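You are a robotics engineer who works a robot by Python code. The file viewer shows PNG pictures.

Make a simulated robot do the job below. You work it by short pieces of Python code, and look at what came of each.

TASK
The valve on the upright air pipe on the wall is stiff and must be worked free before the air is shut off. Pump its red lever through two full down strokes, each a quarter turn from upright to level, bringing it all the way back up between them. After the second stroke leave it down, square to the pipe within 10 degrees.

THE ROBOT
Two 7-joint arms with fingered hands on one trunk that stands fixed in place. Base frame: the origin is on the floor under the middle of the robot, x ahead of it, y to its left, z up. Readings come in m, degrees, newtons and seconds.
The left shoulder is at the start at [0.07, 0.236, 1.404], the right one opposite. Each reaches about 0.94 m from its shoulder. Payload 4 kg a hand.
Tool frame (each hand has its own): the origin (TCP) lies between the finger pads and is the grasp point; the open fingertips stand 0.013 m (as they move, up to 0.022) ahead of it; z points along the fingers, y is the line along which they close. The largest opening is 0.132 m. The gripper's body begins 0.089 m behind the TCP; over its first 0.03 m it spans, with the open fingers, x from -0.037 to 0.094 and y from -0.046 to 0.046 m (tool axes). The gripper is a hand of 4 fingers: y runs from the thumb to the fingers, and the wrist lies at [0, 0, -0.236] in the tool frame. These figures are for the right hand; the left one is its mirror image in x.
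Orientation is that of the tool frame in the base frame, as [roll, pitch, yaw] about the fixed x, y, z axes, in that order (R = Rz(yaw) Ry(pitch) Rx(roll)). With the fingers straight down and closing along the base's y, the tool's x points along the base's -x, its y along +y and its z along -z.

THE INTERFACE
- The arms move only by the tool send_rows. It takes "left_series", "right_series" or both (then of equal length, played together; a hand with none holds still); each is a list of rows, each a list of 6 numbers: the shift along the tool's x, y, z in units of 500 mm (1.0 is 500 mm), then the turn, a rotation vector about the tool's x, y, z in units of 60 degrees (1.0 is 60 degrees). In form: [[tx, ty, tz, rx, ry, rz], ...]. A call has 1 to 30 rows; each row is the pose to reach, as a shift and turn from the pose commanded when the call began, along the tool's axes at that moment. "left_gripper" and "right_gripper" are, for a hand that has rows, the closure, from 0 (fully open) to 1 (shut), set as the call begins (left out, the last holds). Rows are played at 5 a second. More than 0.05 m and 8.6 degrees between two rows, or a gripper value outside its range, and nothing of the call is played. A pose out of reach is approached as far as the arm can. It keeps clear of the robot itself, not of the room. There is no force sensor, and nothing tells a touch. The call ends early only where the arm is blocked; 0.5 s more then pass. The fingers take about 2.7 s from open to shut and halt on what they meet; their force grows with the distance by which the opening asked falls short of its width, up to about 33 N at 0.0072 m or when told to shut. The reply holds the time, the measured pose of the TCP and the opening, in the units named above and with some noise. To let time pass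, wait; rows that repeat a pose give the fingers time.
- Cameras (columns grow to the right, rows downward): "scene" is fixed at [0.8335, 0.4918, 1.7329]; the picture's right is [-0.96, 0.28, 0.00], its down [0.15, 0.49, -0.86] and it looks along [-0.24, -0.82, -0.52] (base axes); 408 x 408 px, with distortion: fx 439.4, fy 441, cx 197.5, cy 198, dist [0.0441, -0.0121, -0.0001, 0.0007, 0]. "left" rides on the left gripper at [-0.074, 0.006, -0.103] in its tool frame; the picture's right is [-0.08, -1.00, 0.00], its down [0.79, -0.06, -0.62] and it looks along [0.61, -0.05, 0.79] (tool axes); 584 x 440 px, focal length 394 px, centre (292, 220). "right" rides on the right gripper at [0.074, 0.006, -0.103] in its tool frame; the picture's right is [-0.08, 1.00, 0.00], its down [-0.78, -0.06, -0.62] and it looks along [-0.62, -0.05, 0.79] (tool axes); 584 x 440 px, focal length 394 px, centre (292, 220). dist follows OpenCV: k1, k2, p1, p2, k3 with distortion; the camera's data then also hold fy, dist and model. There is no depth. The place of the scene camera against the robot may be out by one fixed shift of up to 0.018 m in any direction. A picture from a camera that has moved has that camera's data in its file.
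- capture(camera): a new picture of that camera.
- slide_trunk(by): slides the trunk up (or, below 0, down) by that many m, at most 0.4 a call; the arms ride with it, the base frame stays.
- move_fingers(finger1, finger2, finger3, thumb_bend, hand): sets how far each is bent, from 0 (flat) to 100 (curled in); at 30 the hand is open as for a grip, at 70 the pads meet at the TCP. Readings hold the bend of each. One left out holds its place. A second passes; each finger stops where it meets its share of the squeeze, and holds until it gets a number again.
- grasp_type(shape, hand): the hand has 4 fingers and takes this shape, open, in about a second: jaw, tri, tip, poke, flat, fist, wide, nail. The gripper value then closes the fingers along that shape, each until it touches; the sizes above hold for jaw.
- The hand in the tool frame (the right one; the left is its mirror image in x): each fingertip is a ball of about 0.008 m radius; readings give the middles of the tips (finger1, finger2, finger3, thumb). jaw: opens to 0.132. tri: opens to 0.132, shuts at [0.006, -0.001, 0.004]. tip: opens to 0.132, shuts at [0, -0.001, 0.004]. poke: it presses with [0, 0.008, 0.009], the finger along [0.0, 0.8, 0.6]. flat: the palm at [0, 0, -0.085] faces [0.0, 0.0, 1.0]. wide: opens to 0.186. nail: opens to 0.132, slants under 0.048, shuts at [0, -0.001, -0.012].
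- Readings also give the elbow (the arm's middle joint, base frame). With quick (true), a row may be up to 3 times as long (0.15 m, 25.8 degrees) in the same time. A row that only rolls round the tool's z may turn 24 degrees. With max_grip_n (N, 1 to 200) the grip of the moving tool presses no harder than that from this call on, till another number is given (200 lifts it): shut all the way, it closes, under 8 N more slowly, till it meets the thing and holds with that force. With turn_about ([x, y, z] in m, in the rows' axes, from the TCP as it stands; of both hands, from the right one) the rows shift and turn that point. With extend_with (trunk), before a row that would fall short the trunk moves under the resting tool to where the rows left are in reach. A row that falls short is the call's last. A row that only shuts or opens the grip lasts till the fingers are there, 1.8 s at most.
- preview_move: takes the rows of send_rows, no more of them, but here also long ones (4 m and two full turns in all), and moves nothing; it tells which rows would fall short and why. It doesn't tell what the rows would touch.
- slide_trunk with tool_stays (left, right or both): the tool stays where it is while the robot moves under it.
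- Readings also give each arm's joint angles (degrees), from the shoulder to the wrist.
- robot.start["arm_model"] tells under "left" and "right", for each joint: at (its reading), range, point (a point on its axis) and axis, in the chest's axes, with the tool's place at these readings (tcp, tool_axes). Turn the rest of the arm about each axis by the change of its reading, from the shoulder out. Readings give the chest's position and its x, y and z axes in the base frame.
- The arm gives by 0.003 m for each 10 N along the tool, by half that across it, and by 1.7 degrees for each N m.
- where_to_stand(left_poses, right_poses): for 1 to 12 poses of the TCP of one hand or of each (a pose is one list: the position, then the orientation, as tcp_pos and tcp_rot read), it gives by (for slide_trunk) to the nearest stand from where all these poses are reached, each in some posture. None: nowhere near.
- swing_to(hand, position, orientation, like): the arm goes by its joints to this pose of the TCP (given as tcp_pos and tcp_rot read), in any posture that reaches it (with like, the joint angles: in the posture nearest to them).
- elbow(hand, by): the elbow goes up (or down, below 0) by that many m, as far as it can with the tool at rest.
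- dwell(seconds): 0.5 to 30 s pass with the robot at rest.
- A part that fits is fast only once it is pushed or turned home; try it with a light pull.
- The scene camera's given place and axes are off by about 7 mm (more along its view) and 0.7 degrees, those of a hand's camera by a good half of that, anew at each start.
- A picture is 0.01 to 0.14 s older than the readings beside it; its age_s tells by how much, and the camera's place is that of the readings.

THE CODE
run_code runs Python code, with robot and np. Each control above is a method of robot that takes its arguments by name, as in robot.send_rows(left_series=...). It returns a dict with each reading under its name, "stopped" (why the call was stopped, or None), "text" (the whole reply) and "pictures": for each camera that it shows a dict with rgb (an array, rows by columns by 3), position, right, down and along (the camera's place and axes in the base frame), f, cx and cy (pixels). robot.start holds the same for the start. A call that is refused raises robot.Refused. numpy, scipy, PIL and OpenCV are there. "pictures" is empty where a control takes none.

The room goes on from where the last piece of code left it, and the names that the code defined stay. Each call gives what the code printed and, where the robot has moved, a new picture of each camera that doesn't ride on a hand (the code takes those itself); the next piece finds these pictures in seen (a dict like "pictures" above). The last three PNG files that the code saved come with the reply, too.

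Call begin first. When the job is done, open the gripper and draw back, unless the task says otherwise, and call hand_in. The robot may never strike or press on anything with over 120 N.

Request:
begin()

```text
The code runs in /workdir/runs/start0.
time_s: 0.0
left_tcp_pos: [0.4783, 0.0812, 1.4117]
left_tcp_rot: [179.9, -0.1, -180.0]
left_opening: 0.1317
left_shape: jaw
left_bend: [30.0, 30.0, 30.0, 30.0]
left_fingertips: [[-0.0233, 0.0741, 0.0048], [0.0004, 0.0737, 0.0054], [0.023, 0.0742, 0.0051], [0.0007, -0.0761, 0.0038]]
left_joint angles: [147.8, 14.4, -116.1, 91.2, -83.7, 54.9, -113.6]
left_elbow: [0.2667, 0.2978, 1.6885]
right_tcp_pos: [0.3525, -0.212, 1.4453]
right_tcp_rot: [179.9, -0.1, -180.0]
right_opening: 0.132
right_shape: jaw
right_bend: [30.0, 30.0, 30.0, 30.0]
right_fingertips: [[0.0231, 0.0746, 0.0047], [0.0002, 0.0737, 0.0055], [-0.0229, 0.0734, 0.0051], [-0.0004, -0.0748, 0.0043]]
right_joint angles: [-5.4, 146.5, 51.2, 117.6, -81.9, 65.0, 63.8]
right_elbow: [0.1159, -0.407, 1.7044]
trunk travel left (down, up): [-0.883, 0.057]
chest position: [0.0038, -0.0003, 1.4044]
chest axes: [[1.0, 0.0, -0.0025], [0.0, 1.0, 0.0011], [0.0025, -0.0011, 1.0]]
at 0 s; pictures: scene
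```

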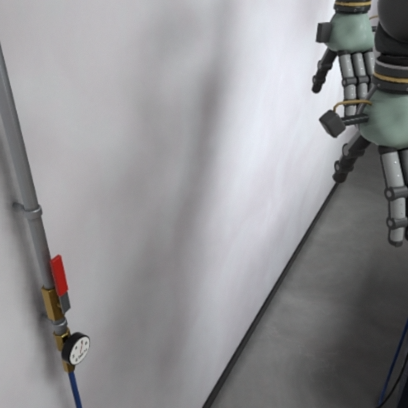

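```python
from PIL import Image
import json
print(robot.start.keys())
for k,v in robot.start.items():
    if k not in('pictures','text'): print(k,v)
for c,p in robot.start['pictures'].items():
    print(c,{k:v for k,v in p.items() if k!='rgb'})
def save(p,name,s=1,crop=None):
    im=Image.fromarray(p['rgb'])
    if crop: im=im.crop(crop)
    if s!=1: im=im.resize((int(im.width*s),int(im.height*s)),Image.LANCZOS)
    im.save(name)
save(robot.start['pictures']['scene'],'s.png',5,(0,220,130,408))
for c in('left','right'):
    r=robot.capture(camera=c)
    save(r['pictures'][c],c+'.png')
    print({k:v for k,v in r['pictures'][c].items() if k!='rgb'})
```

```text
dict_keys(['stopped', 'text', 'time_s', 'left_tcp_pos', 'left_tcp_rot', 'left_opening', 'left_shape', 'left_bend', 'left_fingertips', 'left_joint angles', 'left_elbow', 'right_tcp_pos', 'right_tcp_rot', 'right_opening', 'right_shape', 'right_bend', 'right_fingertips', 'right_joint angles', 'right_elbow', 'trunk travel left (down, up)', 'chest position', 'chest axes', 'pictures', 'arm_model'])
stopped None
time_s 0.0
left_tcp_pos [0.4783, 0.0812, 1.4117]
left_tcp_rot [179.9, -0.1, -180.0]
left_opening 0.1317
left_shape jaw
left_bend [30.0, 30.0, 30.0, 30.0]
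left_fingertips [[-0.0233, 0.0741, 0.0048], [0.0004, 0.0737, 0.0054], [0.023, 0.0742, 0.0051], [0.0007, -0.0761, 0.0038]]
left_joint angles [147.8, 14.4, -116.1, 91.2, -83.7, 54.9, -113.6]
left_elbow [0.2667, 0.2978, 1.6885]
right_tcp_pos [0.3525, -0.212, 1.4453]
right_tcp_rot [179.9, -0.1, -180.0]
right_opening 0.132
right_shape jaw
right_bend [30.0, 30.0, 30.0, 30.0]
right_fingertips [[0.0231, 0.0746, 0.0047], [0.0002, 0.0737, 0.0055], [-0.0229, 0.0734, 0.0051], [-0.0004, -0.0748, 0.0043]]
right_joint angles [-5.4, 146.5, 51.2, 117.6, -81.9, 65.0, 63.8]
right_elbow [0.1159, -0.407, 1.7044]
trunk travel left (down, up) [-0.883, 0.057]
chest position [0.0038, -0.0003, 1.4044]
chest axes [[1.0, 0.0, -0.0025], [0.0, 1.0, 0.0011], [0.0025, -0.0011, 1.0]]
arm_model {'left': {'at': [147.82, 14.43, -116.1, 91.22, -83.68, 54.86, -113.6], 'range': [[-66.0, 170.0], [-23.0, 147.0], [-147.0, 147.0], [2.0, 144.0], [-84.0, 84.0], [-115.0, 115.0], [-172.0, 172.0]], 'point': [[0.0664, 0.1638, 0.0003], [0.0664, 0.2371, 0.0002], [0.12, 0.2631, 0.0857], [0.2603, 0.2966, 0.2839], [0.4114, 0.0588, 0.2928], [0.4704, 0.0844, 0.2479], [0.4706, 0.0843, 0.1929]], 'axis': [[0.0, -1.0, 0.0011], [-0.8477, 0.0006, 0.5304], [-0.5137, -0.25, -0.8207], [0.7032, 0.4254, -0.5697], [-0.524, -0.2315, -0.8196], [-0.4003, 0.9164, -0.0029], [-0.0041, 0.0014, 1.0]], 'slides': [False, False, False, False, False, False, False], 'tcp': [0.4714, 0.0841, 0.0115], 'tool_axes': [[-1.0, 0.0001, -0.0041], [0.0001, 1.0, -0.0014], [0.0041, -0.0014, -1.0]]}, 'right': {'at': [-5.42, 146.52, 51.21, 117.65, -81.94, 64.97, 63.76], 'range': [[-66.0, 170.0], [-23.0, 147.0], [-147.0, 147.0], [2.0, 144.0], [-84.0, 84.0], [-115.0, 115.0], [-172.0, 172.0]], 'point': [[0.0664, -0.1607, 0.0006], [0.0664, -0.2339, 0.0007], [0.0744, -0.2913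, 0.0873], [0.1139, -0.4048, 0.301], [0.2803, -0.1776, 0.3133], [0.3443, -0.2091, 0.2804], [0.3445, -0.2092, 0.2254]], 'axis': [[0.0, -1.0, 0.0011], [-0.9958, 0.0001, 0.0919], [0.0767, -0.5507, 0.8312], [-0.7444, 0.5229, 0.4152], [0.3758, -0.1859, 0.9079], [0.4422, 0.8969, 0.0007], [0.0041, -0.0012, -1.0]], 'slides': [False, False, False, False, False, False, False], 'tcp': [0.3452, -0.2094, 0.044], 'tool_axes': [[-1.0, 0.0, -0.0041], [0.0, 1.0, -0.0012], [0.0041, -0.0012, -1.0]]}}
scene {'position': array([0.8335, 0.4918, 1.7329]), 'right': array([-0.9591,  0.2829,  0.    ]), 'down': array([ 0.1459,  0.4946, -0.8568]), 'along': array([-0.2424, -0.8218, -0.5157]), 'f': 439.4, 'cx': 197.5, 'cy': 198.0, 'fy': 441.0, 'dist': array([ 0.0441, -0.0121, -0.0001,  0.0007,  0.    ]), 'model': 'radial', 'age_s': 0.05}
right {'position': array([ 0.2781, -0.2056,  1.5469]), 'right': array([0.0774, 0.997 , 0.001 ]), 'down': array([ 0.7853, -0.0616,  0.616 ]), 'along': array([ 0.6142, -0.047 , -0.7877]), 'f': 394.3, 'cx': 292.0, 'cy': 220.0, 'age_s': 0.024}
left {'position': array([0.5516, 0.0877, 1.5161]), 'right': array([ 7.73e-02, -9.97e-01,  9.00e-04]), 'down': array([-0.7842, -0.0603,  0.6175]), 'along': array([-0.6156, -0.0484, -0.7866]), 'f': 394.3, 'cx': 292.0, 'cy': 220.0, 'age_s': 0.055}
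{'position': array([0.5516, 0.0877, 1.5161]), 'right': array([ 7.73e-02, -9.97e-01,  9.00e-04]), 'down': array([-0.7842, -0.0603,  0.6175]), 'along': array([-0.6156, -0.0484, -0.7866]), 'f': 394.3, 'cx': 292.0, 'cy': 220.0, 'age_s': 0.055}
{'position': array([ 0.2781, -0.2056,  1.5469]), 'right': array([0.0774, 0.997 , 0.001 ]), 'down': array([ 0.7853, -0.0616,  0.616 ]), 'along': array([ 0.6142, -0.047 , -0.7877]), 'f': 394.3, 'cx': 292.0, 'cy': 220.0, 'age_s': 0.024}
at 0 s; pictures: s.png, left.png, right.png
```

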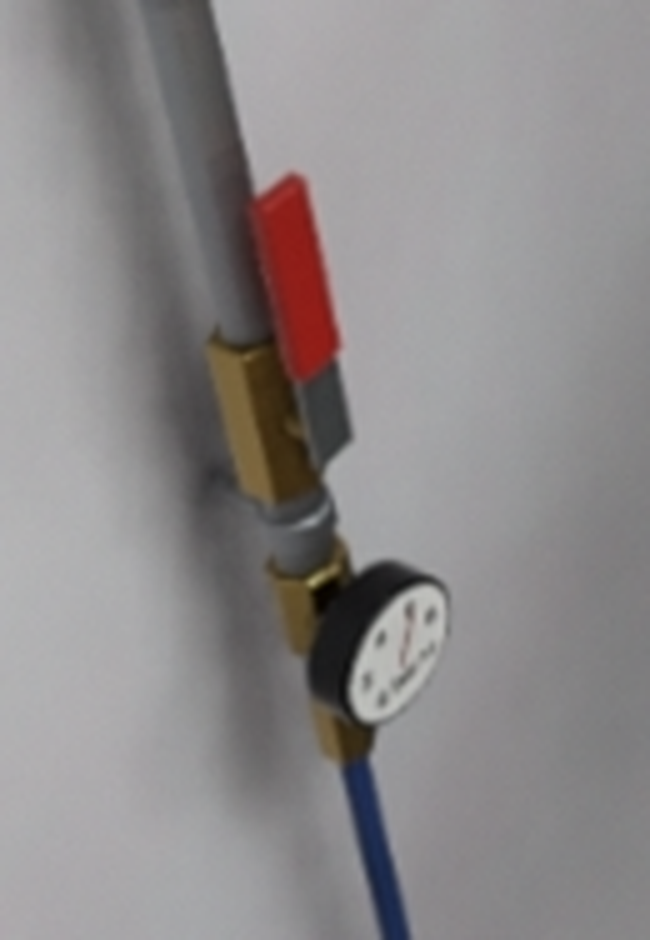

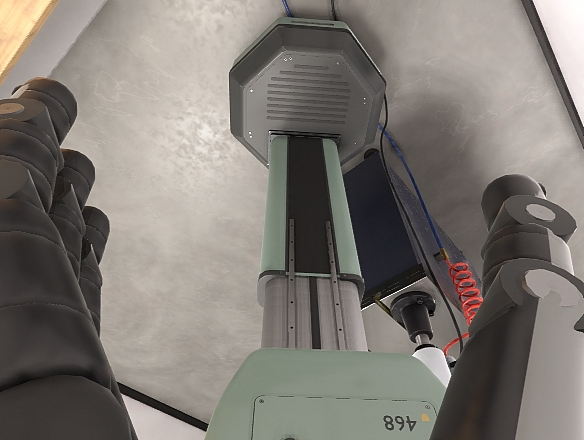

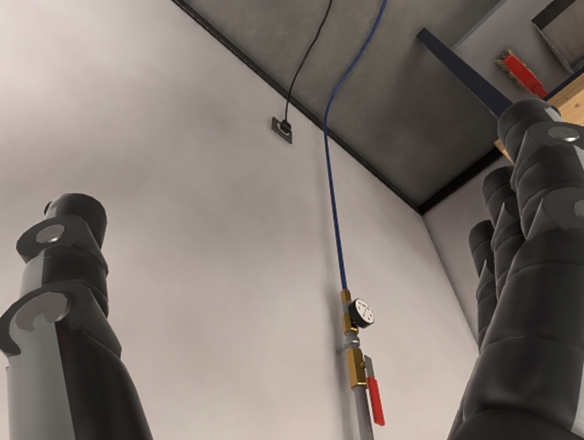

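```python
import cv2
from scipy.spatial.transform import Rotation as Ro
np.set_printoptions(precision=4,suppress=True)
def ray(p,u,v):
    if 'dist' in p:
        K=np.array([[p['f'],0,p['cx']],[0,p.get('fy',p['f']),p['cy']],[0,0,1]])
        x,y=cv2.undistortPoints(np.array([[[u,v]]],float),K,np.array(p['dist']))[0,0]
    else: x,y=(u-p['cx'])/p['f'],(v-p['cy'])/p['f']
    d=np.array(p['along'])+x*np.array(p['right'])+y*np.array(p['down'])
    return np.array(p['position']),d/np.linalg.norm(d)
def tri(obs):
    A=np.zeros((3,3));b=np.zeros(3);rs=[ray(*o) for o in obs]
    for o,d in rs:
        M=np.eye(3)-np.outer(d,d);A+=M;b+=M@o
    X=np.linalg.solve(A,b)
    return X,[float(np.linalg.norm(np.cross(X-o,d))) for o,d in rs]
def proj(p,X):
    d=np.array(X)-p['position'];x,y,z=d@p['right'],d@p['down'],d@p['along']
    x/=z;y/=z
    if 'dist' in p:
        k=p['dist'];r2=x*x+y*y;s=1+k[0]*r2+k[1]*r2*r2;x*=s;y*=s
    return np.array([p['cx']+p['f']*x,p['cy']+p.get('fy',p['f'])*y])
def onz(p,u,v,z):
    o,d=ray(p,u,v);return o+d*(z-o[2])/d[2]
S0=robot.start['pictures']['scene'];R0=r['pictures']['right']
print('top',tri([(S0,56,258),(R0,379,424)]))
print('red bottom',tri([(S0,64,293),(R0,372,378)]))
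print('gauge',tri([(S0,79.5,350),(R0,364,312)]))
for uv in [(203,407),(335,185)]: print(onz(S0,*uv,0.0))
for uv in [(180,2),(420,210)]: print(onz(R0,*uv,0.0))
save(R0,'r.png',5,(310,270,420,440))
```

```text
top (array([ 0.8944, -0.1232,  1.2707]), [0.0023901328129028667, 0.002390132812902808])
red bottom (array([ 0.8932, -0.1214,  1.1961]), [0.0013889358282203497, 0.0013889358282205557])
gauge (array([ 0.887 , -0.1139,  1.0621]), [0.0017158655579736278, 0.0017158655579733015])
[ 0.4831 -0.6143  0.    ]
[-1.0929 -2.1512  0.    ]
[ 0.4947 -0.6115  0.    ]
[1.4713 0.3304 0.    ]
at 0 s; pictures: r.png
```

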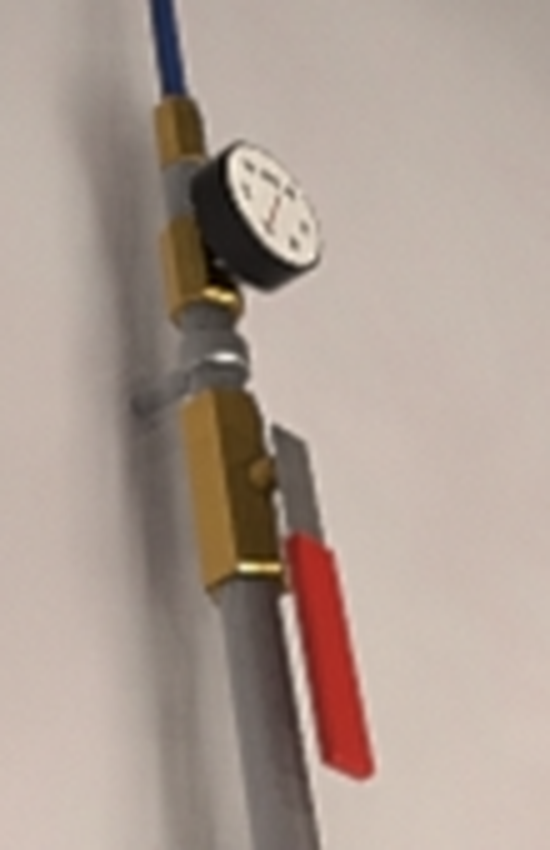

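```python
a=np.radians(44.1)
n=np.array([-np.sin(a),np.cos(a),0]);t=np.array([-np.cos(a),-np.sin(a),0]);up=np.array([0,0,1.])
def rpy(R): return Ro.from_matrix(R).as_euler('xyz',degrees=True)
def Rm(e): return Ro.from_euler('xyz',e,degrees=True).as_matrix()
def frame(z,y):
    z=np.array(z,float);z/=np.linalg.norm(z);y=np.array(y,float);y=y-z*(y@z);y/=np.linalg.norm(y)
    return np.column_stack([np.cross(y,z),y,z])
P=np.array([0.893,-0.121,1.163])
def arcpose(th,rad,R0_,P=P,off=0):
    Q=Ro.from_rotvec(-n*np.radians(th)).as_matrix()
    return P+Q@(up*rad)+n*off,Q@R0_
print(arcpose(90,0.08,np.eye(3))[0])
for hand in('left','right'):
  for sy in(1,-1):
    for sg in(1,-1):
        poses=[]
        for th in(0,30,60,90):
            p,R=arcpose(sg*th,0.08,frame(-n,sy*t))
            poses.append(list(p)+list(rpy(R)))
        try:
            r=robot.where_to_stand(**{hand+'_poses':poses});print(hand,sy,sg,r['text'])
        except Exception as e: print(e)
```

```text
[ 0.8355 -0.1767  1.163 ]
solution.py:74: UserWarning: Gimbal lock detected. Setting third angle to zero since it is not possible to uniquely determine all angles.
left 1 1 by: None
left 1 -1 by: None
left -1 1 by: None
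left -1 -1 by: None
right 1 1 by: None
right 1 -1 by: None
right -1 1 by: None
right -1 -1 by: None
at 0 s; pictures: scene
```

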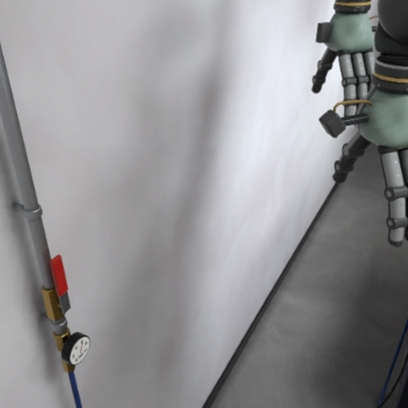

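```python
import warnings;warnings.filterwarnings('ignore')
for hand in('left','right'):
  for yaw in(-45,-30,-15,0,10):
    z=np.array([np.cos(np.radians(yaw)),np.sin(np.radians(yaw)),0])
    for sy in(1,-1):
      out=[]
      for th in(-90,0,45,90):
        p,_=arcpose(th,0.08,np.eye(3))
        Q=Ro.from_rotvec(z*np.radians(th)).as_matrix()
        R=Q@frame(z,sy*t)
        r=robot.where_to_stand(**{hand+'_poses':[list(p)+list(rpy(R))]});out.append(r.get('by'))
      print(hand,yaw,sy,out)
print(r)
```

```text
left -45 1 [None, None, -0.1, -0.2]
left -45 -1 [None, None, -0.1, -0.2]
left -30 1 [None, -0.1, -0.1, -0.2]
left -30 -1 [None, -0.1, -0.1, -0.2]
left -15 1 [None, -0.1, -0.1, -0.2]
left -15 -1 [None, -0.1, -0.1, -0.2]
left 0 1 [None, None, None, -0.2]
left 0 -1 [None, None, None, -0.2]
left 10 1 [None, None, None, None]
left 10 -1 [None, None, None, None]
right -45 1 [None, None, -0.1, -0.2]
right -45 -1 [None, None, -0.1, -0.2]
right -30 1 [None, -0.1, -0.1, -0.2]
right -30 -1 [None, -0.1, -0.1, -0.2]
right -15 1 [None, -0.1, -0.2, -0.1]
right -15 -1 [None, -0.1, -0.2, -0.1]
right 0 1 [-0.2, -0.1, -0.1, -0.1]
right 0 -1 [-0.2, -0.1, -0.1, -0.1]
right 10 1 [-0.2, -0.1, -0.1, -0.1]
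right 10 -1 [-0.2, -0.1, -0.1, -0.1]
{'stopped': None, 'text': 'by: -0.1', 'by': -0.1, 'pictures': {}}
at 0 s; pictures: scene
```

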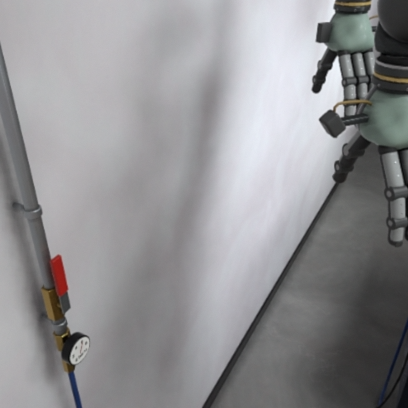

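```python
from scipy.optimize import least_squares
AM=robot.start['arm_model']
def fk(hand,q,full=False):
    m=AM[hand];R=np.eye(3);p=np.zeros(3);pts=[]
    for i in range(7):
        ax=np.array(m['axis'][i]);ax/=np.linalg.norm(ax);pt=np.array(m['point'][i])
        pts.append(R@pt+p)
        Q=Ro.from_rotvec(ax*np.radians(q[i]-m['at'][i])).as_matrix()
        p=R@(pt-Q@pt)+p;R=R@Q
    T=np.array(m['tool_axes']).T
    out=(R@np.array(m['tcp'])+p,R@T)
    return out+(pts,) if full else out
C0=np.array(robot.start['chest position']);CA=np.array(robot.start['chest axes']).T
def ik(hand,p,R,cz,q0,w=1e-4):
    c=np.array([C0[0],C0[1],cz]);pc=CA.T@(p-c);Rc=CA.T@R
    rg=np.array(AM[hand]['range']);q0=np.clip(np.array(q0,float),rg[:,0]+2.1,rg[:,1]-2.1)
    def f(q):
        pp,RR=fk(hand,q)
        return np.r_[(pp-pc),0.2*Ro.from_matrix(Rc.T@RR).as_rotvec(),w*np.radians(q-q0)]
    s=least_squares(f,q0,bounds=(rg[:,0]+2,rg[:,1]-2),x_scale=30)
    return s.x,np.linalg.norm(s.fun[:3]),np.degrees(np.linalg.norm(s.fun[3:6])/0.2)
print(fk('left',AM['left']['at']))
rng=np.random.default_rng(0)
for yaw in(-46,-38,-30,-22):
  z=np.array([np.cos(np.radians(yaw)),np.sin(np.radians(yaw)),0])
  for sy in(-1,):
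    for th in(-90,0,90):
        p,_=arcpose(th,0.08,np.eye(3));Q=Ro.from_rotvec(z*np.radians(th)).as_matrix();R=Q@frame(z,sy*t)
        best=[]
        for k in range(5):
            rg=np.array(AM['left']['range']);q0=rng.uniform(rg[:,0],rg[:,1])
            best.append(ik('left',p,R,1.22,q0))
        best.sort(key=lambda b:b[1]+b[2]*0.003)
        print(yaw,sy,th,np.round(best[0][0]),round(best[0][1],4),round(best[0][2],1))
```

```text
(array([0.4714, 0.0841, 0.0115]), array([[-1.    ,  0.0001,  0.0041],
       [ 0.0001,  1.    , -0.0014],
       [-0.0041, -0.0014, -1.    ]]))
-46 -1 -90 [ 85.  -6. -85.  10.  -0.  27. -98.] 0.0153 2.8
-46 -1 0 [  95.    4.  -99.   40.    4.   10. -170.] 0.0 0.0
-46 -1 90 [ 80.   6. -81.  57.  -0.  -3.  77.] 0.0 0.0
-38 -1 -90 [ 86. -18.  99.  10.  -0. -30.  79.] 0.004 0.6
-38 -1 0 [ 68. -21.   9.  45. -24. -28.  84.] 0.0 0.0
-38 -1 90 [ 55. -11. -26.  60. -14. -21.  21.] 0.0 0.0
-30 -1 -90 [ 74. -15.   8.  21. -18.  -9. 170.] 0.0 0.0
-30 -1 0 [  96.    5.  -98.   51.   -1.  -16. -170.] 0.0 0.0
-30 -1 90 [ 83.   4. -90.  62.   7. -28.  84.] 0.0 0.0
-22 -1 -90 [ 69. -19.   4.  31.  -6. -11. 170.] 0.0 0.0
-22 -1 0 [ 111.   -5. -132.   52.   -4.  -26. -131.] 0.0 0.0
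-22 -1 90 [ 88.   0. -98.  62.   6. -39.  93.] 0.0 0.0
at 0 s; pictures: none, as the robot has not moved
```

```python
st=robot.slide_trunk(by=-0.15);print(st['text'])
CAMR={}
for h,p in (('right',R0),):
    Rt=Rm(robot.start[h+'_tcp_rot']);CAMR[h]=(Rt.T@np.column_stack([p['right'],p['down'],p['along']]),Rt.T@(p['position']-np.array(robot.start[h+'_tcp_pos'])))
pl=robot.start['pictures'].get('left') or robot.capture(camera='left')['pictures']['left']
Rt=Rm(st['left_tcp_rot']);CAMR['left']=(Rt.T@np.column_stack([pl['right'],pl['down'],pl['along']]),Rt.T@(pl['position']-np.array(st['left_tcp_pos'])))
print(CAMR)
def look(hand,cam,target,downv):
    al=np.array(target)-cam;al/=np.linalg.norm(al);d=np.array(downv,float);d=d-al*(d@al);d/=np.linalg.norm(d)
    Rc=np.column_stack([np.cross(d,al),d,al]);R=Rc@CAMR[hand][0].T
    u,_,vt=np.linalg.svd(R);R=u@vt
    return cam-R@CAMR[hand][1],R
L=np.array([0.893,-0.121,1.21])
for dv in(up,-up):
    p,R=look('left',L+0.28*n,L,dv);print(p,R)
    for k in range(6):
        rg=np.array(AM['left']['range']);q0=rng.uniform(rg[:,0],rg[:,1])
        q,e,ea=ik('left',p,R,1.254,q0)
        if e<1e-3: print(np.round(q),fk('left',q,True)[2][3])
```

```text
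time_s: 2.4
left_tcp_pos: [0.4785, 0.0805, 1.2634]
left_tcp_rot: [179.9, -0.1, -180.0]
left_opening: 0.1317
left_shape: jaw
left_bend: [30.0, 30.0, 30.0, 30.0]
left_fingertips: [[-0.0233, 0.0741, 0.0048], [0.0004, 0.0737, 0.0054], [0.023, 0.0742, 0.0051], [0.0007, -0.0761, 0.0038]]
left_joint angles: [147.7, 14.4, -116.1, 91.3, -83.6, 54.8, -113.5]
left_elbow: [0.2639, 0.2979, 1.5387]
right_tcp_pos: [0.3521, -0.213, 1.2956]
right_tcp_rot: [179.9, -0.1, -180.0]
right_opening: 0.132
right_shape: jaw
right_bend: [30.0, 30.0, 30.0, 30.0]
right_fingertips: [[0.0231, 0.0746, 0.0047], [0.0002, 0.0737, 0.0055], [-0.0229, 0.0734, 0.0051], [-0.0004, -0.0748, 0.0043]]
right_joint angles: [-5.5, 146.5, 51.1, 117.8, -81.6, 64.9, 64.1]
right_elbow: [0.1169, -0.4047, 1.5564]
trunk travel left (down, up): [-0.733, 0.207]
chest position: [0.0031, -0.0002, 1.2562]
chest axes: [[1.0, 0.0, -0.0022], [0.0, 1.0, 0.0011], [0.0022, -0.0011, 1.0]]
{'right': (array([[-0.0774, -0.7842, -0.6156],
       [ 0.997 , -0.0605, -0.0484],
       [ 0.0006, -0.6175,  0.7865]]), array([ 0.0746,  0.0066, -0.1015])), 'left': (array([[-0.0773,  0.7853,  0.6142],
       [-0.997 , -0.0592, -0.0498],
       [-0.0028, -0.6162,  0.7876]]), array([-0.0727,  0.0076, -0.2528]))}
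[ 0.869  -0.0943  1.1117] [[ 0.3719 -0.7506  0.5461]
 [-0.4949 -0.6581 -0.5675]
 [ 0.7853 -0.0592 -0.6162]]
[  97.   -9. -114.   18.  -29.   31.    7.] [0.4032 0.152  0.0305]
[  98.   -8. -117.   21.  -27.   31.   10.] [0.4044 0.1582 0.0336]
[ 0.8671 -0.0961  1.3083] [[ 0.483   0.6813  0.55  ]
 [-0.3873  0.7296 -0.5637]
 [-0.7853  0.0592  0.6162]]
[ 76. -13. -12.  13. -24.  43.  95.] [ 0.4014  0.1547 -0.051 ]
[ 74. -12. -14.  17. -22.  41.  98.] [ 0.3997  0.1561 -0.0626]
[ 73. -12. -17.  20. -19.  41. 102.] [ 0.3982  0.1573 -0.0716]
[ 82. -20. 134.   4. -23. -52. -31.] [ 0.3946  0.1413 -0.0685]
at 2 s; pictures: scene
```

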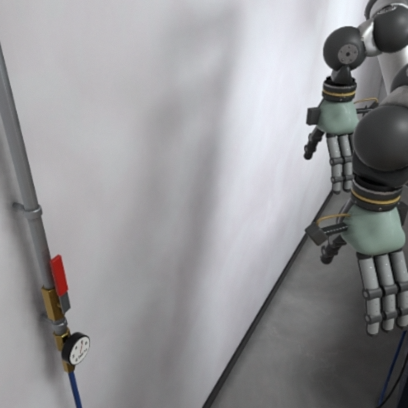

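```python
Rt=Rm(robot.start['left_tcp_rot']);CAMR['left']=(Rt.T@np.column_stack([pl['right'],pl['down'],pl['along']]),Rt.T@(pl['position']-np.array(robot.start['left_tcp_pos'])))
print(CAMR['left'])
for dv in(up,-up):
    p,R=look('left',L+0.28*n,L,dv);print(p,R)
    for k in range(6):
        rg=np.array(AM['left']['range']);q0=rng.uniform(rg[:,0],rg[:,1])
        q,e,ea=ik('left',p,R,1.254,q0)
        if e<1e-3: print(np.round(q),fk('left',q,True)[2][3])
```

```text
(array([[-0.0773,  0.7853,  0.6142],
       [-0.997 , -0.0592, -0.0498],
       [-0.0028, -0.6162,  0.7876]]), array([-0.0731,  0.0067, -0.1045]))
[ 0.7874 -0.011   1.2034] [[ 0.3719 -0.7506  0.5461]
 [-0.4949 -0.6581 -0.5675]
 [ 0.7853 -0.0592 -0.6162]]
[ 119.   19. -120.   71.  -25.   19.   23.] [0.3679 0.3243 0.1522]
[ 77.   2. -13.  53. -80. -47. -38.] [ 0.4118  0.2403 -0.0478]
[ 121.   18. -124.   71.  -21.   19.   26.] [0.3646 0.3197 0.161 ]
[ 99.  21. -78.  64. -55.   2.  -5.] [0.3968 0.331  0.0605]
[ 99.  21. -78.  64. -55.   2.  -5.] [0.397  0.3308 0.0596]
[ 0.7864 -0.012   1.2166] [[ 0.483   0.6813  0.55  ]
 [-0.3873  0.7296 -0.5637]
 [-0.7853  0.0592  0.6162]]
[ 42.   1. -16.  65. -21.  29. 106.] [ 0.3198  0.2325 -0.2393]
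[ 48. -21.  36.  52. -66.   4.  65.] [ 0.3314  0.1295 -0.1992]
[  80.   11. -128.   47.   74.  -11. -170.] [ 0.4041  0.2787 -0.076 ]
at 2 s; pictures: none, as the robot has not moved
```

```python
p,R=look('left',L+0.37*n,L,up)
q,e,ea=ik('left',p,R,1.256,[125,19,-120,80,-30,19,23]);print(p,q,e)
q0=np.array(st['left_joint angles'])
for s in np.linspace(0,1,6):
    pp,RR=fk('left',q0+(q-q0)*s);print(pp+[0,0,1.256],(pp-L)@n)
st=robot.swing_to(hand='left',position=list(p),orientation=list(rpy(R)),like=list(q));print(st['text'])
def cap(c,name=None,s=1.5):
    r=robot.capture(camera=c);p=r['pictures'][c]
    if name: save(p,name,s)
    return p
A1=cap('left','a1.png')
```

```text
[0.7248 0.0536 1.2034] [ 125.3955   33.722  -121.4226   90.8026  -26.0206   13.2605   21.8769] 1.5942681566316177e-08
[0.4714 0.0839 1.2663] 0.4405487529296046
[0.5279 0.0759 1.2421] 0.3954658427444256
[0.5815 0.0642 1.2226] 0.3497813934336601
[0.6317 0.0534 1.2098] 0.3070795411981801
[0.6784 0.0485 1.2043] 0.2710205535957081
[0.7211 0.0539 1.2052] 0.2451707973689197
time_s: 6.5
left_tcp_pos: [0.7247, 0.0538, 1.2045]
left_tcp_rot: [-174.5, -51.6, -53.1]
left_opening: 0.1318
left_shape: jaw
left_bend: [30.0, 30.0, 30.0, 30.0]
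left_fingertips: [[-0.0233, 0.0741, 0.0048], [0.0004, 0.0737, 0.0054], [0.023, 0.0742, 0.0051], [0.0007, -0.0761, 0.0038]]
left_joint angles: [123.5, 35.2, -116.9, 91.1, -30.0, 12.4, 19.8]
left_elbow: [0.3286, 0.4117, 1.4054]
right_tcp_pos: [0.3524, -0.2125, 1.2952]
right_tcp_rot: [179.9, -0.1, -180.0]
right_opening: 0.132
right_shape: jaw
right_bend: [30.0, 30.0, 30.0, 30.0]
right_fingertips: [[0.0231, 0.0746, 0.0047], [0.0002, 0.0737, 0.0055], [-0.0229, 0.0734, 0.0051], [-0.0004, -0.0748, 0.0043]]
right_joint angles: [-5.2, 146.6, 51.1, 117.6, -81.8, 65.2, 63.7]
right_elbow: [0.1183, -0.4073, 1.5542]
trunk travel left (down, up): [-0.733, 0.207]
chest position: [0.0043, -0.0002, 1.254]
chest axes: [[1.0, 0.0, -0.003], [0.0, 1.0, 0.0005], [0.003, -0.0005, 1.0]]
at 6 s; pictures: scene, a1.png
```

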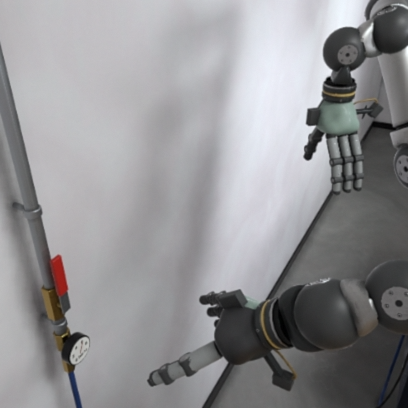

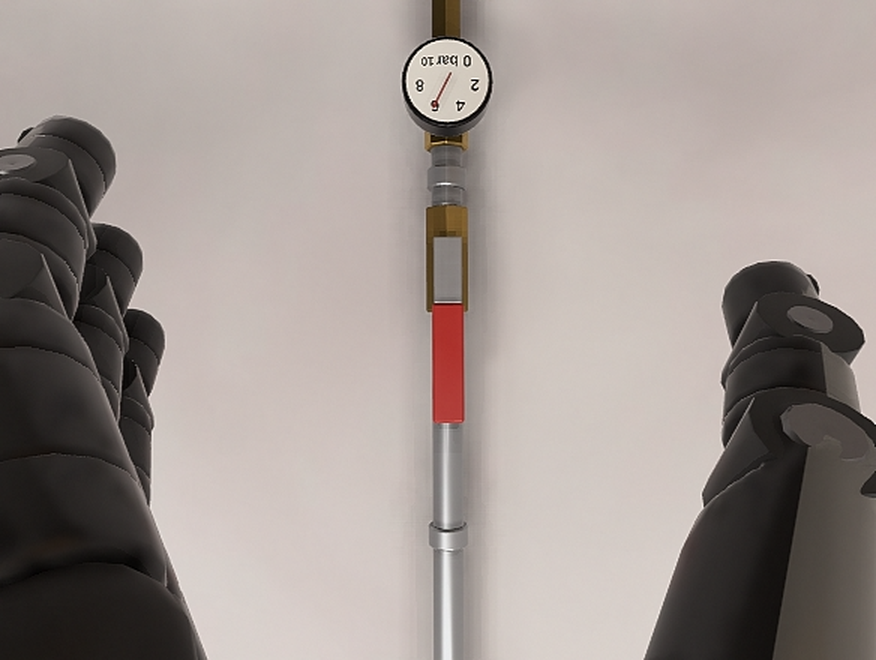

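```python
CMD={}
def meas(hand,s=None):
    s=s or st
    return np.array(s[hand+'_tcp_pos']),Rm(s[hand+'_tcp_rot'])
CMD['left']=(p.copy(),R.copy());CMD['right']=meas('right')
def row(base,p,R):
    p0,R0_=base
    return list(R0_.T@(p-p0)/0.5)+list(np.degrees(Ro.from_matrix(R0_.T@R).as_rotvec())/60)
def brief(hand='left'):
    pm,Rmm=meas(hand);pc,Rc=CMD[hand];d=pm-pc
    print('t',st['time_s'],'stop',st['stopped'],'pos',pm,'err(t,n,up) mm',np.round(1000*np.array([d@t,d@n,d@up]),1),'rot err',np.round(np.degrees(Ro.from_matrix(Rc.T@Rmm).as_rotvec()),1),'open',st[hand+'_opening'],'q',st[hand+'_joint angles'])
def play(hand,poses,grip=None,preview=False,**kw):
    global st
    rows=[row(CMD[hand],*x) for x in poses]
    if preview: return robot.preview_move(**{hand+'_series':rows})['text']
    a={hand+'_series':rows};a.update(kw)
    if grip is not None:a[hand+'_gripper']=grip
    st=robot.send_rows(**a);CMD[hand]=(poses[-1][0].copy(),poses[-1][1].copy());brief(hand)
    return st
def line(hand,p,R=None,dp=0.02,da=5):
    p0,R0_=CMD[hand];R=R0_ if R is None else R
    rv=Ro.from_matrix(R0_.T@R).as_rotvec()
    N=max(1,int(np.ceil(max(np.linalg.norm(p-p0)/dp,np.degrees(np.linalg.norm(rv))/da))))
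    return [(p0+(p-p0)*s,R0_@Ro.from_rotvec(rv*s).as_matrix()) for s in np.arange(1,N+1)/N]
def goto(hand,p,R=None,grip=None,dp=0.02,da=5,**kw):
    return play(hand,line(hand,p,R,dp,da),grip,**kw)
def dirn(az,el=0):
    return (np.cos(np.radians(az))*n+np.sin(np.radians(az))*t)*np.cos(np.radians(el))+up*np.sin(np.radians(el))
views=[look('left',L+0.24*dirn(0),L,up),look('left',L+0.26*dirn(35),L,up),look('left',L+0.3*dirn(-15),L,up)]
for v in views:
    pp,RR=v
    print(pp,[(pp+RR@np.array(x)-L)@n for x in st['left_fingertips']],play('left',line('left',*v),preview=True))
```

```text
[ 0.8153 -0.0397  1.2034] [np.float64(0.12666506436285227), np.float64(0.11161532328665216), np.float64(0.09799485000935523), np.float64(0.10523191130118312)] every row is in reach
left fingertips at the last pose, as now bent (base frame): [[0.754, -0.08, 1.178], [0.763, -0.091, 1.196], [0.771, -0.103, 1.214], [0.875, 0.008, 1.205]]
[ 0.7631 -0.0952  1.2034] [np.float64(0.07920673671431061), np.float64(0.06605559016393407), np.float64(0.05361075186839808), np.float64(0.146480097172083)] every row is in reach
left fingertips at the last pose, as now bent (base frame): [[0.736, -0.163, 1.178], [0.749, -0.168, 1.196], [0.763, -0.172, 1.214], [0.784, -0.022, 1.205]]
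[0.8098 0.03   1.2034] [np.float64(0.19877566457747417), np.float64(0.18461015355801874), np.float64(0.17203479961128962), np.float64(0.13979420618432772)] every row is in reach
left fingertips at the last pose, as now bent (base frame): [[0.74, 0.007, 1.178], [0.745, -0.006, 1.196], [0.751, -0.019, 1.214], [0.879, 0.061, 1.205]]
at 6 s; pictures: scene
```

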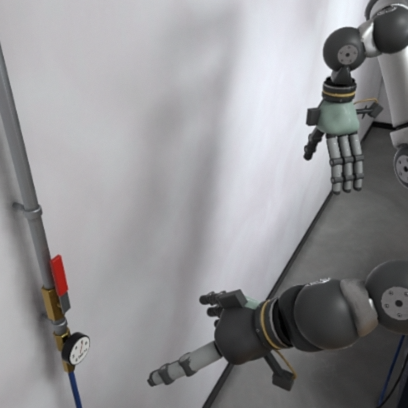

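```python
goto('left',*views[2]);A2=cap('left','a2.png')
goto('left',*views[0]);A3=cap('left','a3.png')
goto('left',*views[1]);A4=cap('left','a4.png')
```

```text
t 8.7 stop None pos [0.811  0.0283 1.2025] err(t,n,up) mm [ 0.3 -2.1 -0.9] rot err [ 0.2 -0.1  0.2] open 0.1318 q [113.5, 18.6, -118.7, 52.9, -23.6, 41.5, 4.2]
t 10.1 stop None pos [ 0.8152 -0.0395  1.203 ] err(t,n,up) mm [-0.1  0.2 -0.4] rot err [-0.  -0.   0.3] open 0.1318 q [115.0, 13.0, -115.7, 60.0, -28.6, 20.8, 18.6]
t 12.3 stop None pos [ 0.7654 -0.0961  1.2037] err(t,n,up) mm [-1.1 -2.2  0.3] rot err [-0.1 -0.3 -0. ] open 0.1318 q [120.2, -1.7, -110.2, 68.1, -55.8, -9.7, 58.0]
at 12 s; pictures: scene, a2.png, a3.png, a4.png
```

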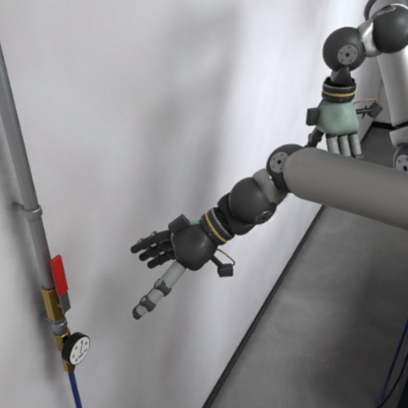

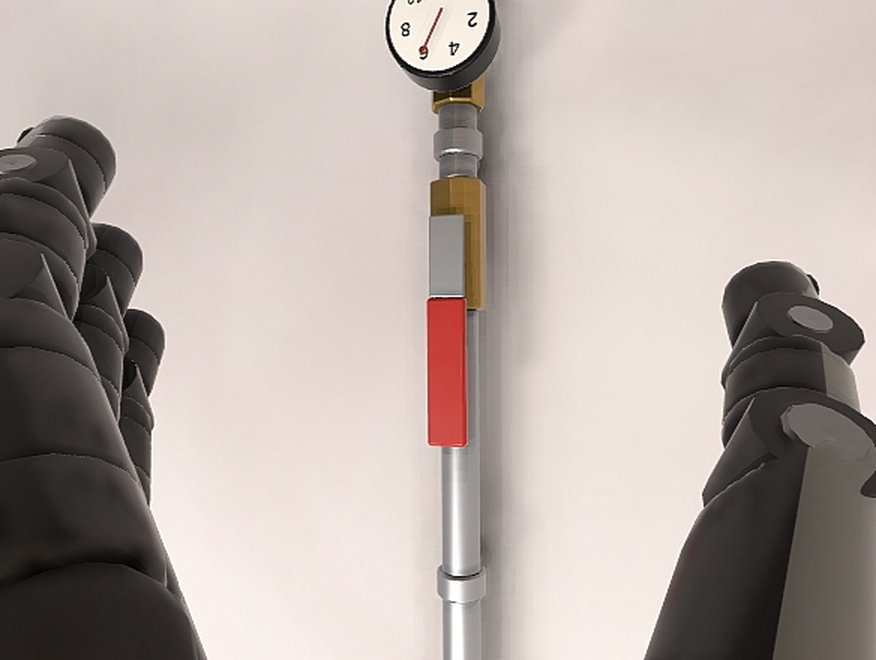

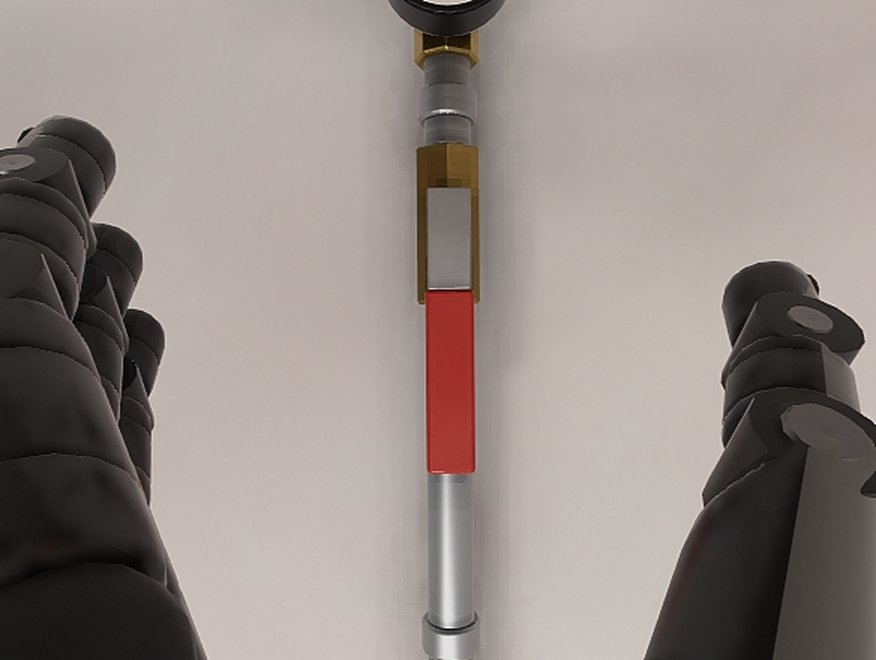

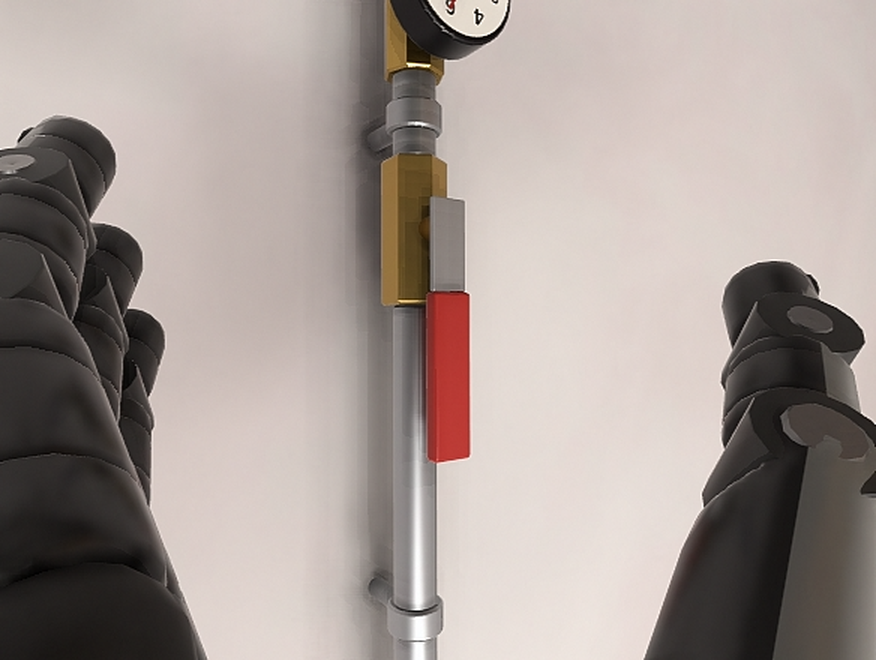

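```python
from PIL import ImageDraw
def zoom(p,box,s=5,grid=10,marks=()):
    im=Image.fromarray(p['rgb']).crop(box);im=im.resize((im.width*s,im.height*s),Image.BICUBIC);d=ImageDraw.Draw(im)
    if grid:
        for x in range((box[0]//grid+1)*grid,box[2],grid):
            X=(x+.5-box[0])*s;d.line([X,0,X,8],fill=(0,0,255));d.text((X-8,9),str(x),fill=(0,0,255))
        for y in range((box[1]//grid+1)*grid,box[3],grid):
            Y=(y+.5-box[1])*s;d.line([0,Y,8,Y],fill=(0,0,255));d.text((9,Y-5),str(y),fill=(0,0,255))
    for m in marks:
        X,Y=(m[0]+.5-box[0])*s,(m[1]+.5-box[1])*s;d.ellipse([X-2,Y-2,X+2,Y+2],fill=(0,255,0))
    return im
def hcat(ims):
    W=sum(i.width for i in ims);H=max(i.height for i in ims);o=Image.new('RGB',(W,H));x=0
    for i in ims:o.paste(i,(x,0));x+=i.width
    return o
hcat([zoom(x,(250,90,330,325),5) for x in(A2,A3,A4)]).save('z.png')
def redmask(p):
    im=p['rgb'].astype(int);return ((im[...,0]>1.6*im[...,1])&(im[...,0]>1.6*im[...,2])&(im[...,0]>80)&(im[...,1]<im[...,2]+22)).astype(np.uint8)
def redrect(p):
    m=redmask(p);k,lab,stt,_=cv2.connectedComponentsWithStats(m);i=1+np.argmax(stt[1:,4]);ys,xs=np.nonzero(lab==i)
    return cv2.boxPoints(cv2.minAreaRect(np.c_[xs,ys].astype(np.float32)))
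for x in(A1,A2,A3,A4):print(redrect(x).round(1).tolist())
```

```text
[[287.0, 202.0], [309.0, 202.0], [309.0, 281.0], [287.0, 281.0]]
[[285.0, 198.0], [310.0, 198.0], [310.0, 297.0], [285.0, 297.0]]
[[282.8999938964844, 193.3000030517578], [315.29998779296875, 193.0], [316.6000061035156, 315.0], [284.20001220703125, 315.29998779296875]]
[[284.0, 194.0], [312.0, 194.0], [312.0, 308.0], [284.0, 308.0]]
at 12 s; pictures: z.png
```

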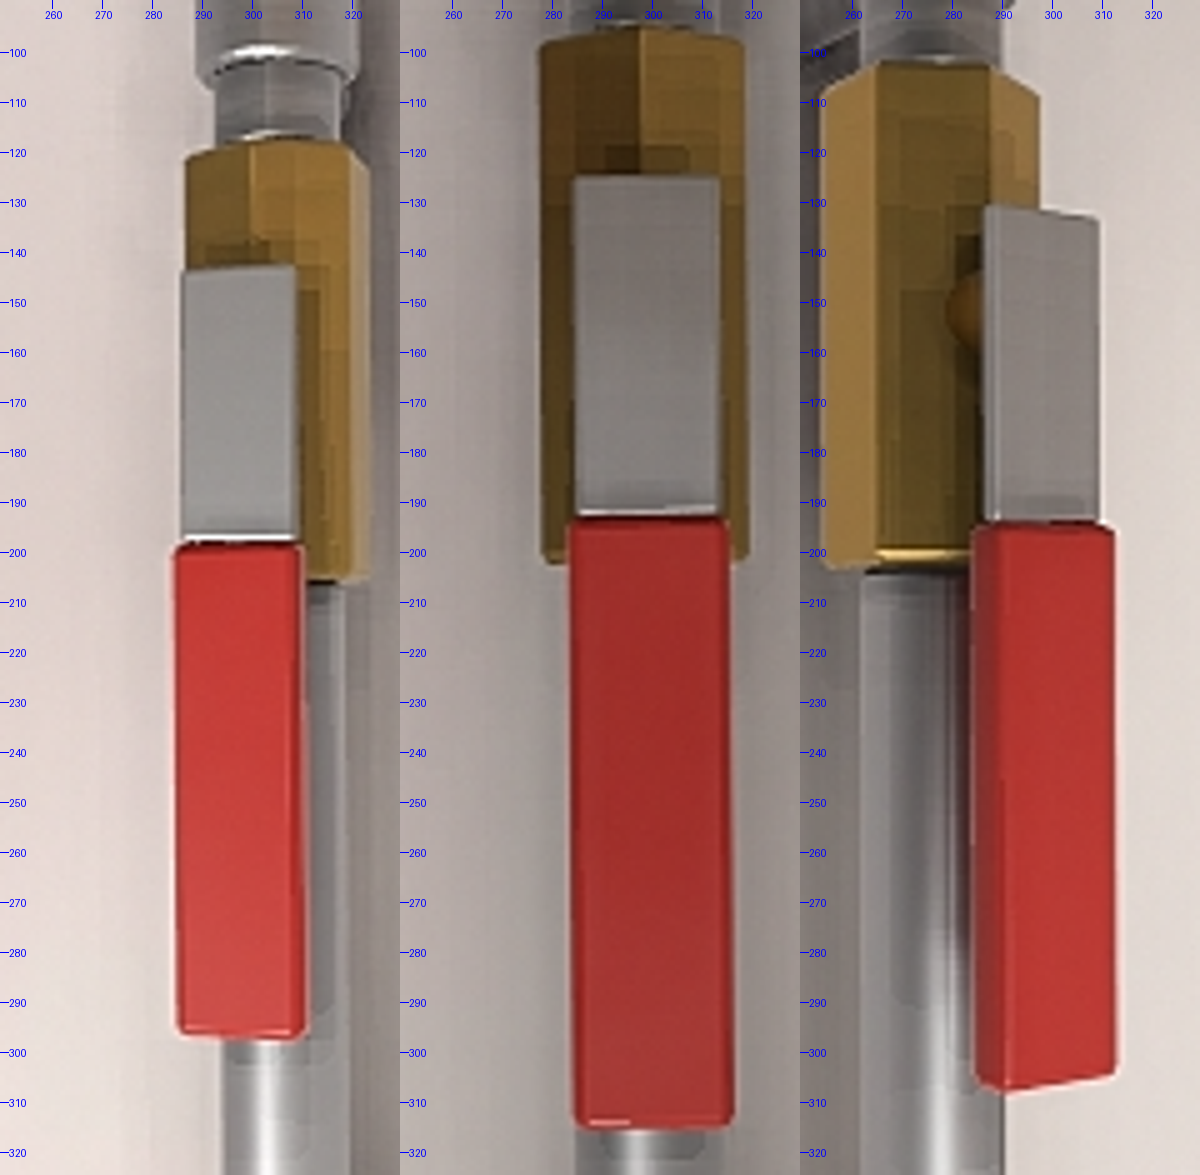

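```python
def W(X): d=np.array(X)-P;return np.round(1000*np.array([d@t,d@n,d@up]),1)
pts={'steel end R':[(A2,285.6,143),(A3,284,124.5),(A4,287.8,130.2)],
'steel end L':[(A2,308.3,142.2),(A3,313.3,124.5),(A4,309.2,132.8)],
'red low R':[(A2,284.3,198.5),(A3,283.2,193.3),(A4,289,194)],
'red low L':[(A2,309,198.3),(A3,315,193),(A4,312.5,194.8)],
'red top R':[(A2,285,296.6),(A3,284.5,315.5),(A4,289.8,308.2)],
'red top L':[(A2,309.8,297.2),(A3,316.3,315),(A4,313,304.5)],
'hex front bottom':[(A2,299.5,117.8),(A3,297.5,95.5),(A4,287.5,102)],
'hex front top':[(A2,299.5,206),(A3,297.5,202),(A4,287.5,204)],
'pipe axis':[(A2,306.8,305),(A3,298.5,318),(A4,276,305)],
'stem':[(A4,282,151.5),(R0,362,364.2)],
}
for k,o in pts.items():
    X,e=tri(o);print(k,X,W(X),np.round(np.array(e)*1000,1))
```

```text
steel end R [ 0.8912 -0.1248  1.1491] [  3.9  -1.5 -13.9] [0.3 0.6 0.7]
steel end L [ 0.9042 -0.1126  1.149 ] [-13.9  -1.7 -14. ] [0.4 0.6 0.3]
red low R [ 0.8892 -0.1235  1.1914] [ 4.5  0.8 28.4] [0.2 0.5 0.4]
red low L [ 0.903  -0.1101  1.1913] [-14.8   0.9  28.3] [0.4 0.6 0.2]
red top R [ 0.8892 -0.1228  1.2657] [  4.    1.3 102.7] [0.4 0.6 0.2]
red top L [ 0.9032 -0.1096  1.2655] [-15.3   1.1 102.5] [0.3 0.6 0.3]
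hex front bottom [ 0.9057 -0.128   1.1269] [ -4.2 -13.9 -36.1] [0.5 0.6 0.2]
hex front top [ 0.9052 -0.1277  1.1967] [ -4.1 -13.3  33.7] [0.4 1.2 0.9]
pipe axis [ 0.9179 -0.1387  1.2745] [ -5.6 -30.  111.5] [3.9 0.5 3.9]
stem [ 0.9059 -0.132   1.1611] [ -1.6 -16.8  -1.9] [0.1 0.1]
at 12 s; pictures: none, as the robot has not moved
```

```python
PV=P-0.0052*t-0.0017*up-0.0022*n   # pivot on the lever's mid plane
print(PV)
RG=frame(-n,t)
def G(th,rad=0.075,off=0.004): return arcpose(th,rad,RG,PV,off)
pre=G(0,off=0.06)
seq=line('left',*pre,dp=0.05,da=8)+[G(0,off=0.03),G(0)]+[G(a) for a in range(15,91,15)]
print(len(seq),play('left',seq,preview=True))
q=np.array(st['left_joint angles'])
for pp,RR in seq:
    q,e,ea=ik('left',pp,RR,1.254,q);print(np.round(q),round(e,4),np.round([(pp+RR@np.array(x)-PV)@n for x in st['left_fingertips']],3))
pr,Rr=look('right',PV+0.42*t+0.10*n+0.10*up,PV+0.05*up+0.02*n,up)
q0=np.array(st['right_joint angles']);qr,e,ea=ik('right',pr,Rr,1.254,q0);print(pr,np.round(qr),e)
for s in np.linspace(0,1,6):
    pp,RR,js=fk('right',q0+(qr-q0)*s,True);c=np.array([0.004,0,1.254]);print(W(pp+c),W(js[3]+c),W(js[5]+c))
```

```text
[ 0.8983 -0.119   1.1613]
15 every row is in reach
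left fingertips at the last pose, as now bent (base frame): [[0.862, -0.156, 1.087], [0.845, -0.172, 1.087], [0.829, -0.188, 1.087], [0.844, -0.171, 1.237]]
[ 119.    3. -111.   73.  -47.  -14.   54.] 0.0 [0.077 0.065 0.054 0.136]
[ 117.    8. -113.   76.  -36.  -17.   49.] 0.0 [0.073 0.063 0.053 0.123]
[ 116.   11. -115.   78.  -25.  -18.   43.] 0.0 [0.069 0.061 0.053 0.11 ]
[ 113.   14. -117.   77.  -13.  -17.   36.] 0.0 [0.066 0.059 0.053 0.097]
[ 110.   16. -119.   74.   -2.  -13.   30.] 0.0 [0.062 0.057 0.053 0.083]
[ 106.   16. -120.   69.    9.   -8.   25.] 0.0 [0.059 0.056 0.054 0.07 ]
[ 101.   15. -120.   61.   18.   -0.   22.] 0.0 [0.055 0.055 0.055 0.056]
[  99.    9. -118.   50.   17.    3.   24.] 0.0 [0.025 0.025 0.025 0.026]
[  96.    2. -117.   38.   16.    8.   25.] 0.0 [-0.001 -0.001 -0.001  0.   ]
[  99.    2. -123.   43.   19.    3.   15.] 0.0 [-0.001 -0.001 -0.001  0.   ]
[ 101.    2. -129.   47.   21.   -2.    4.] 0.0 [-0.001 -0.001 -0.001  0.   ]
[ 101.    1. -131.   50.   22.   -6.  -11.] 0.0 [-0.001 -0.001 -0.001  0.   ]
[ 102.   -1. -136.   51.   25.  -10.  -22.] 0.0 [-0.001 -0.001 -0.001  0.   ]
[ 102.   -3. -141.   52.   27.  -13.  -34.] 0.0 [-0.001 -0.001 -0.001  0.   ]
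[ 101.   -4. -144.   51.   29.  -14.  -48.] 0.0 [-0.001 -0.001 -0.001  0.   ]
[ 0.6317 -0.2715  1.2429] [-25. 124.  39. 106. -41.  21.  20.] 3.707182337868723e-08
[451.1 316.1 134.1] [753.5 335.6 392.2] [451.3 316.8 370.5]
[411.5 273.3 122. ] [756.8 305.2 373.3] [445.5 273.3 355.9]
[372.3 229.4 110.7] [761.2 277.6 351.5] [442.5 229.8 336.4]
[336.9 182.5 100.7] [766.9 253.3 327.1] [443.  186.8 311.9]
[308.9 130.9  91.6] [774.1 232.6 300.7] [447.7 145.1 282.5]
[292.   73.8  81.8] [782.8 215.8 272.8] [456.9 105.4 248.2]
at 12 s; pictures: scene
```

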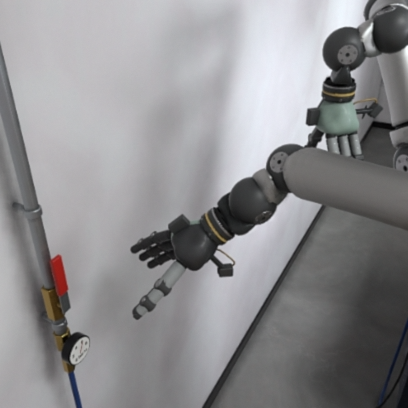

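```python
goto('left',*G(0,off=0.07))
pr,Rr=look('right',PV+0.42*t+0.13*n+0.08*up,PV+0.05*up+0.02*n,up)
qr,e,ea=ik('right',pr,Rr,1.254,q0)
st=robot.swing_to(hand='right',position=list(pr),orientation=list(rpy(Rr)),like=list(qr));CMD['right']=(pr,Rr);brief('right');brief('left')
B1=cap('left','b1.png');B2=cap('right','b2.png')
```

```text
t 15.1 stop None pos [ 0.8497 -0.0685  1.236 ] err(t,n,up) mm [-0.2  0.  -0.3] rot err [ 0.  -0.1 -0.2] open 0.1318 q [103.0, 17.5, -120.5, 65.1, 18.5, -2.0, 22.3]
t 17.6 stop None pos [ 0.6155 -0.2579  1.2288] err(t,n,up) mm [ 0.9 -0.5 -0.1] rot err [-0.3 -0.1 -0. ] open 0.132 q [-22.2, 121.1, 38.5, 115.0, -40.4, 12.2, 26.6]
t 17.6 stop None pos [ 0.8496 -0.0695  1.2349] err(t,n,up) mm [ 0.5 -0.6 -1.4] rot err [ 0.  -0.1 -0.2] open 0.1318 q [103.0, 17.6, -120.4, 65.2, 18.5, -2.0, 22.3]
at 18 s; pictures: scene, b1.png, b2.png
```

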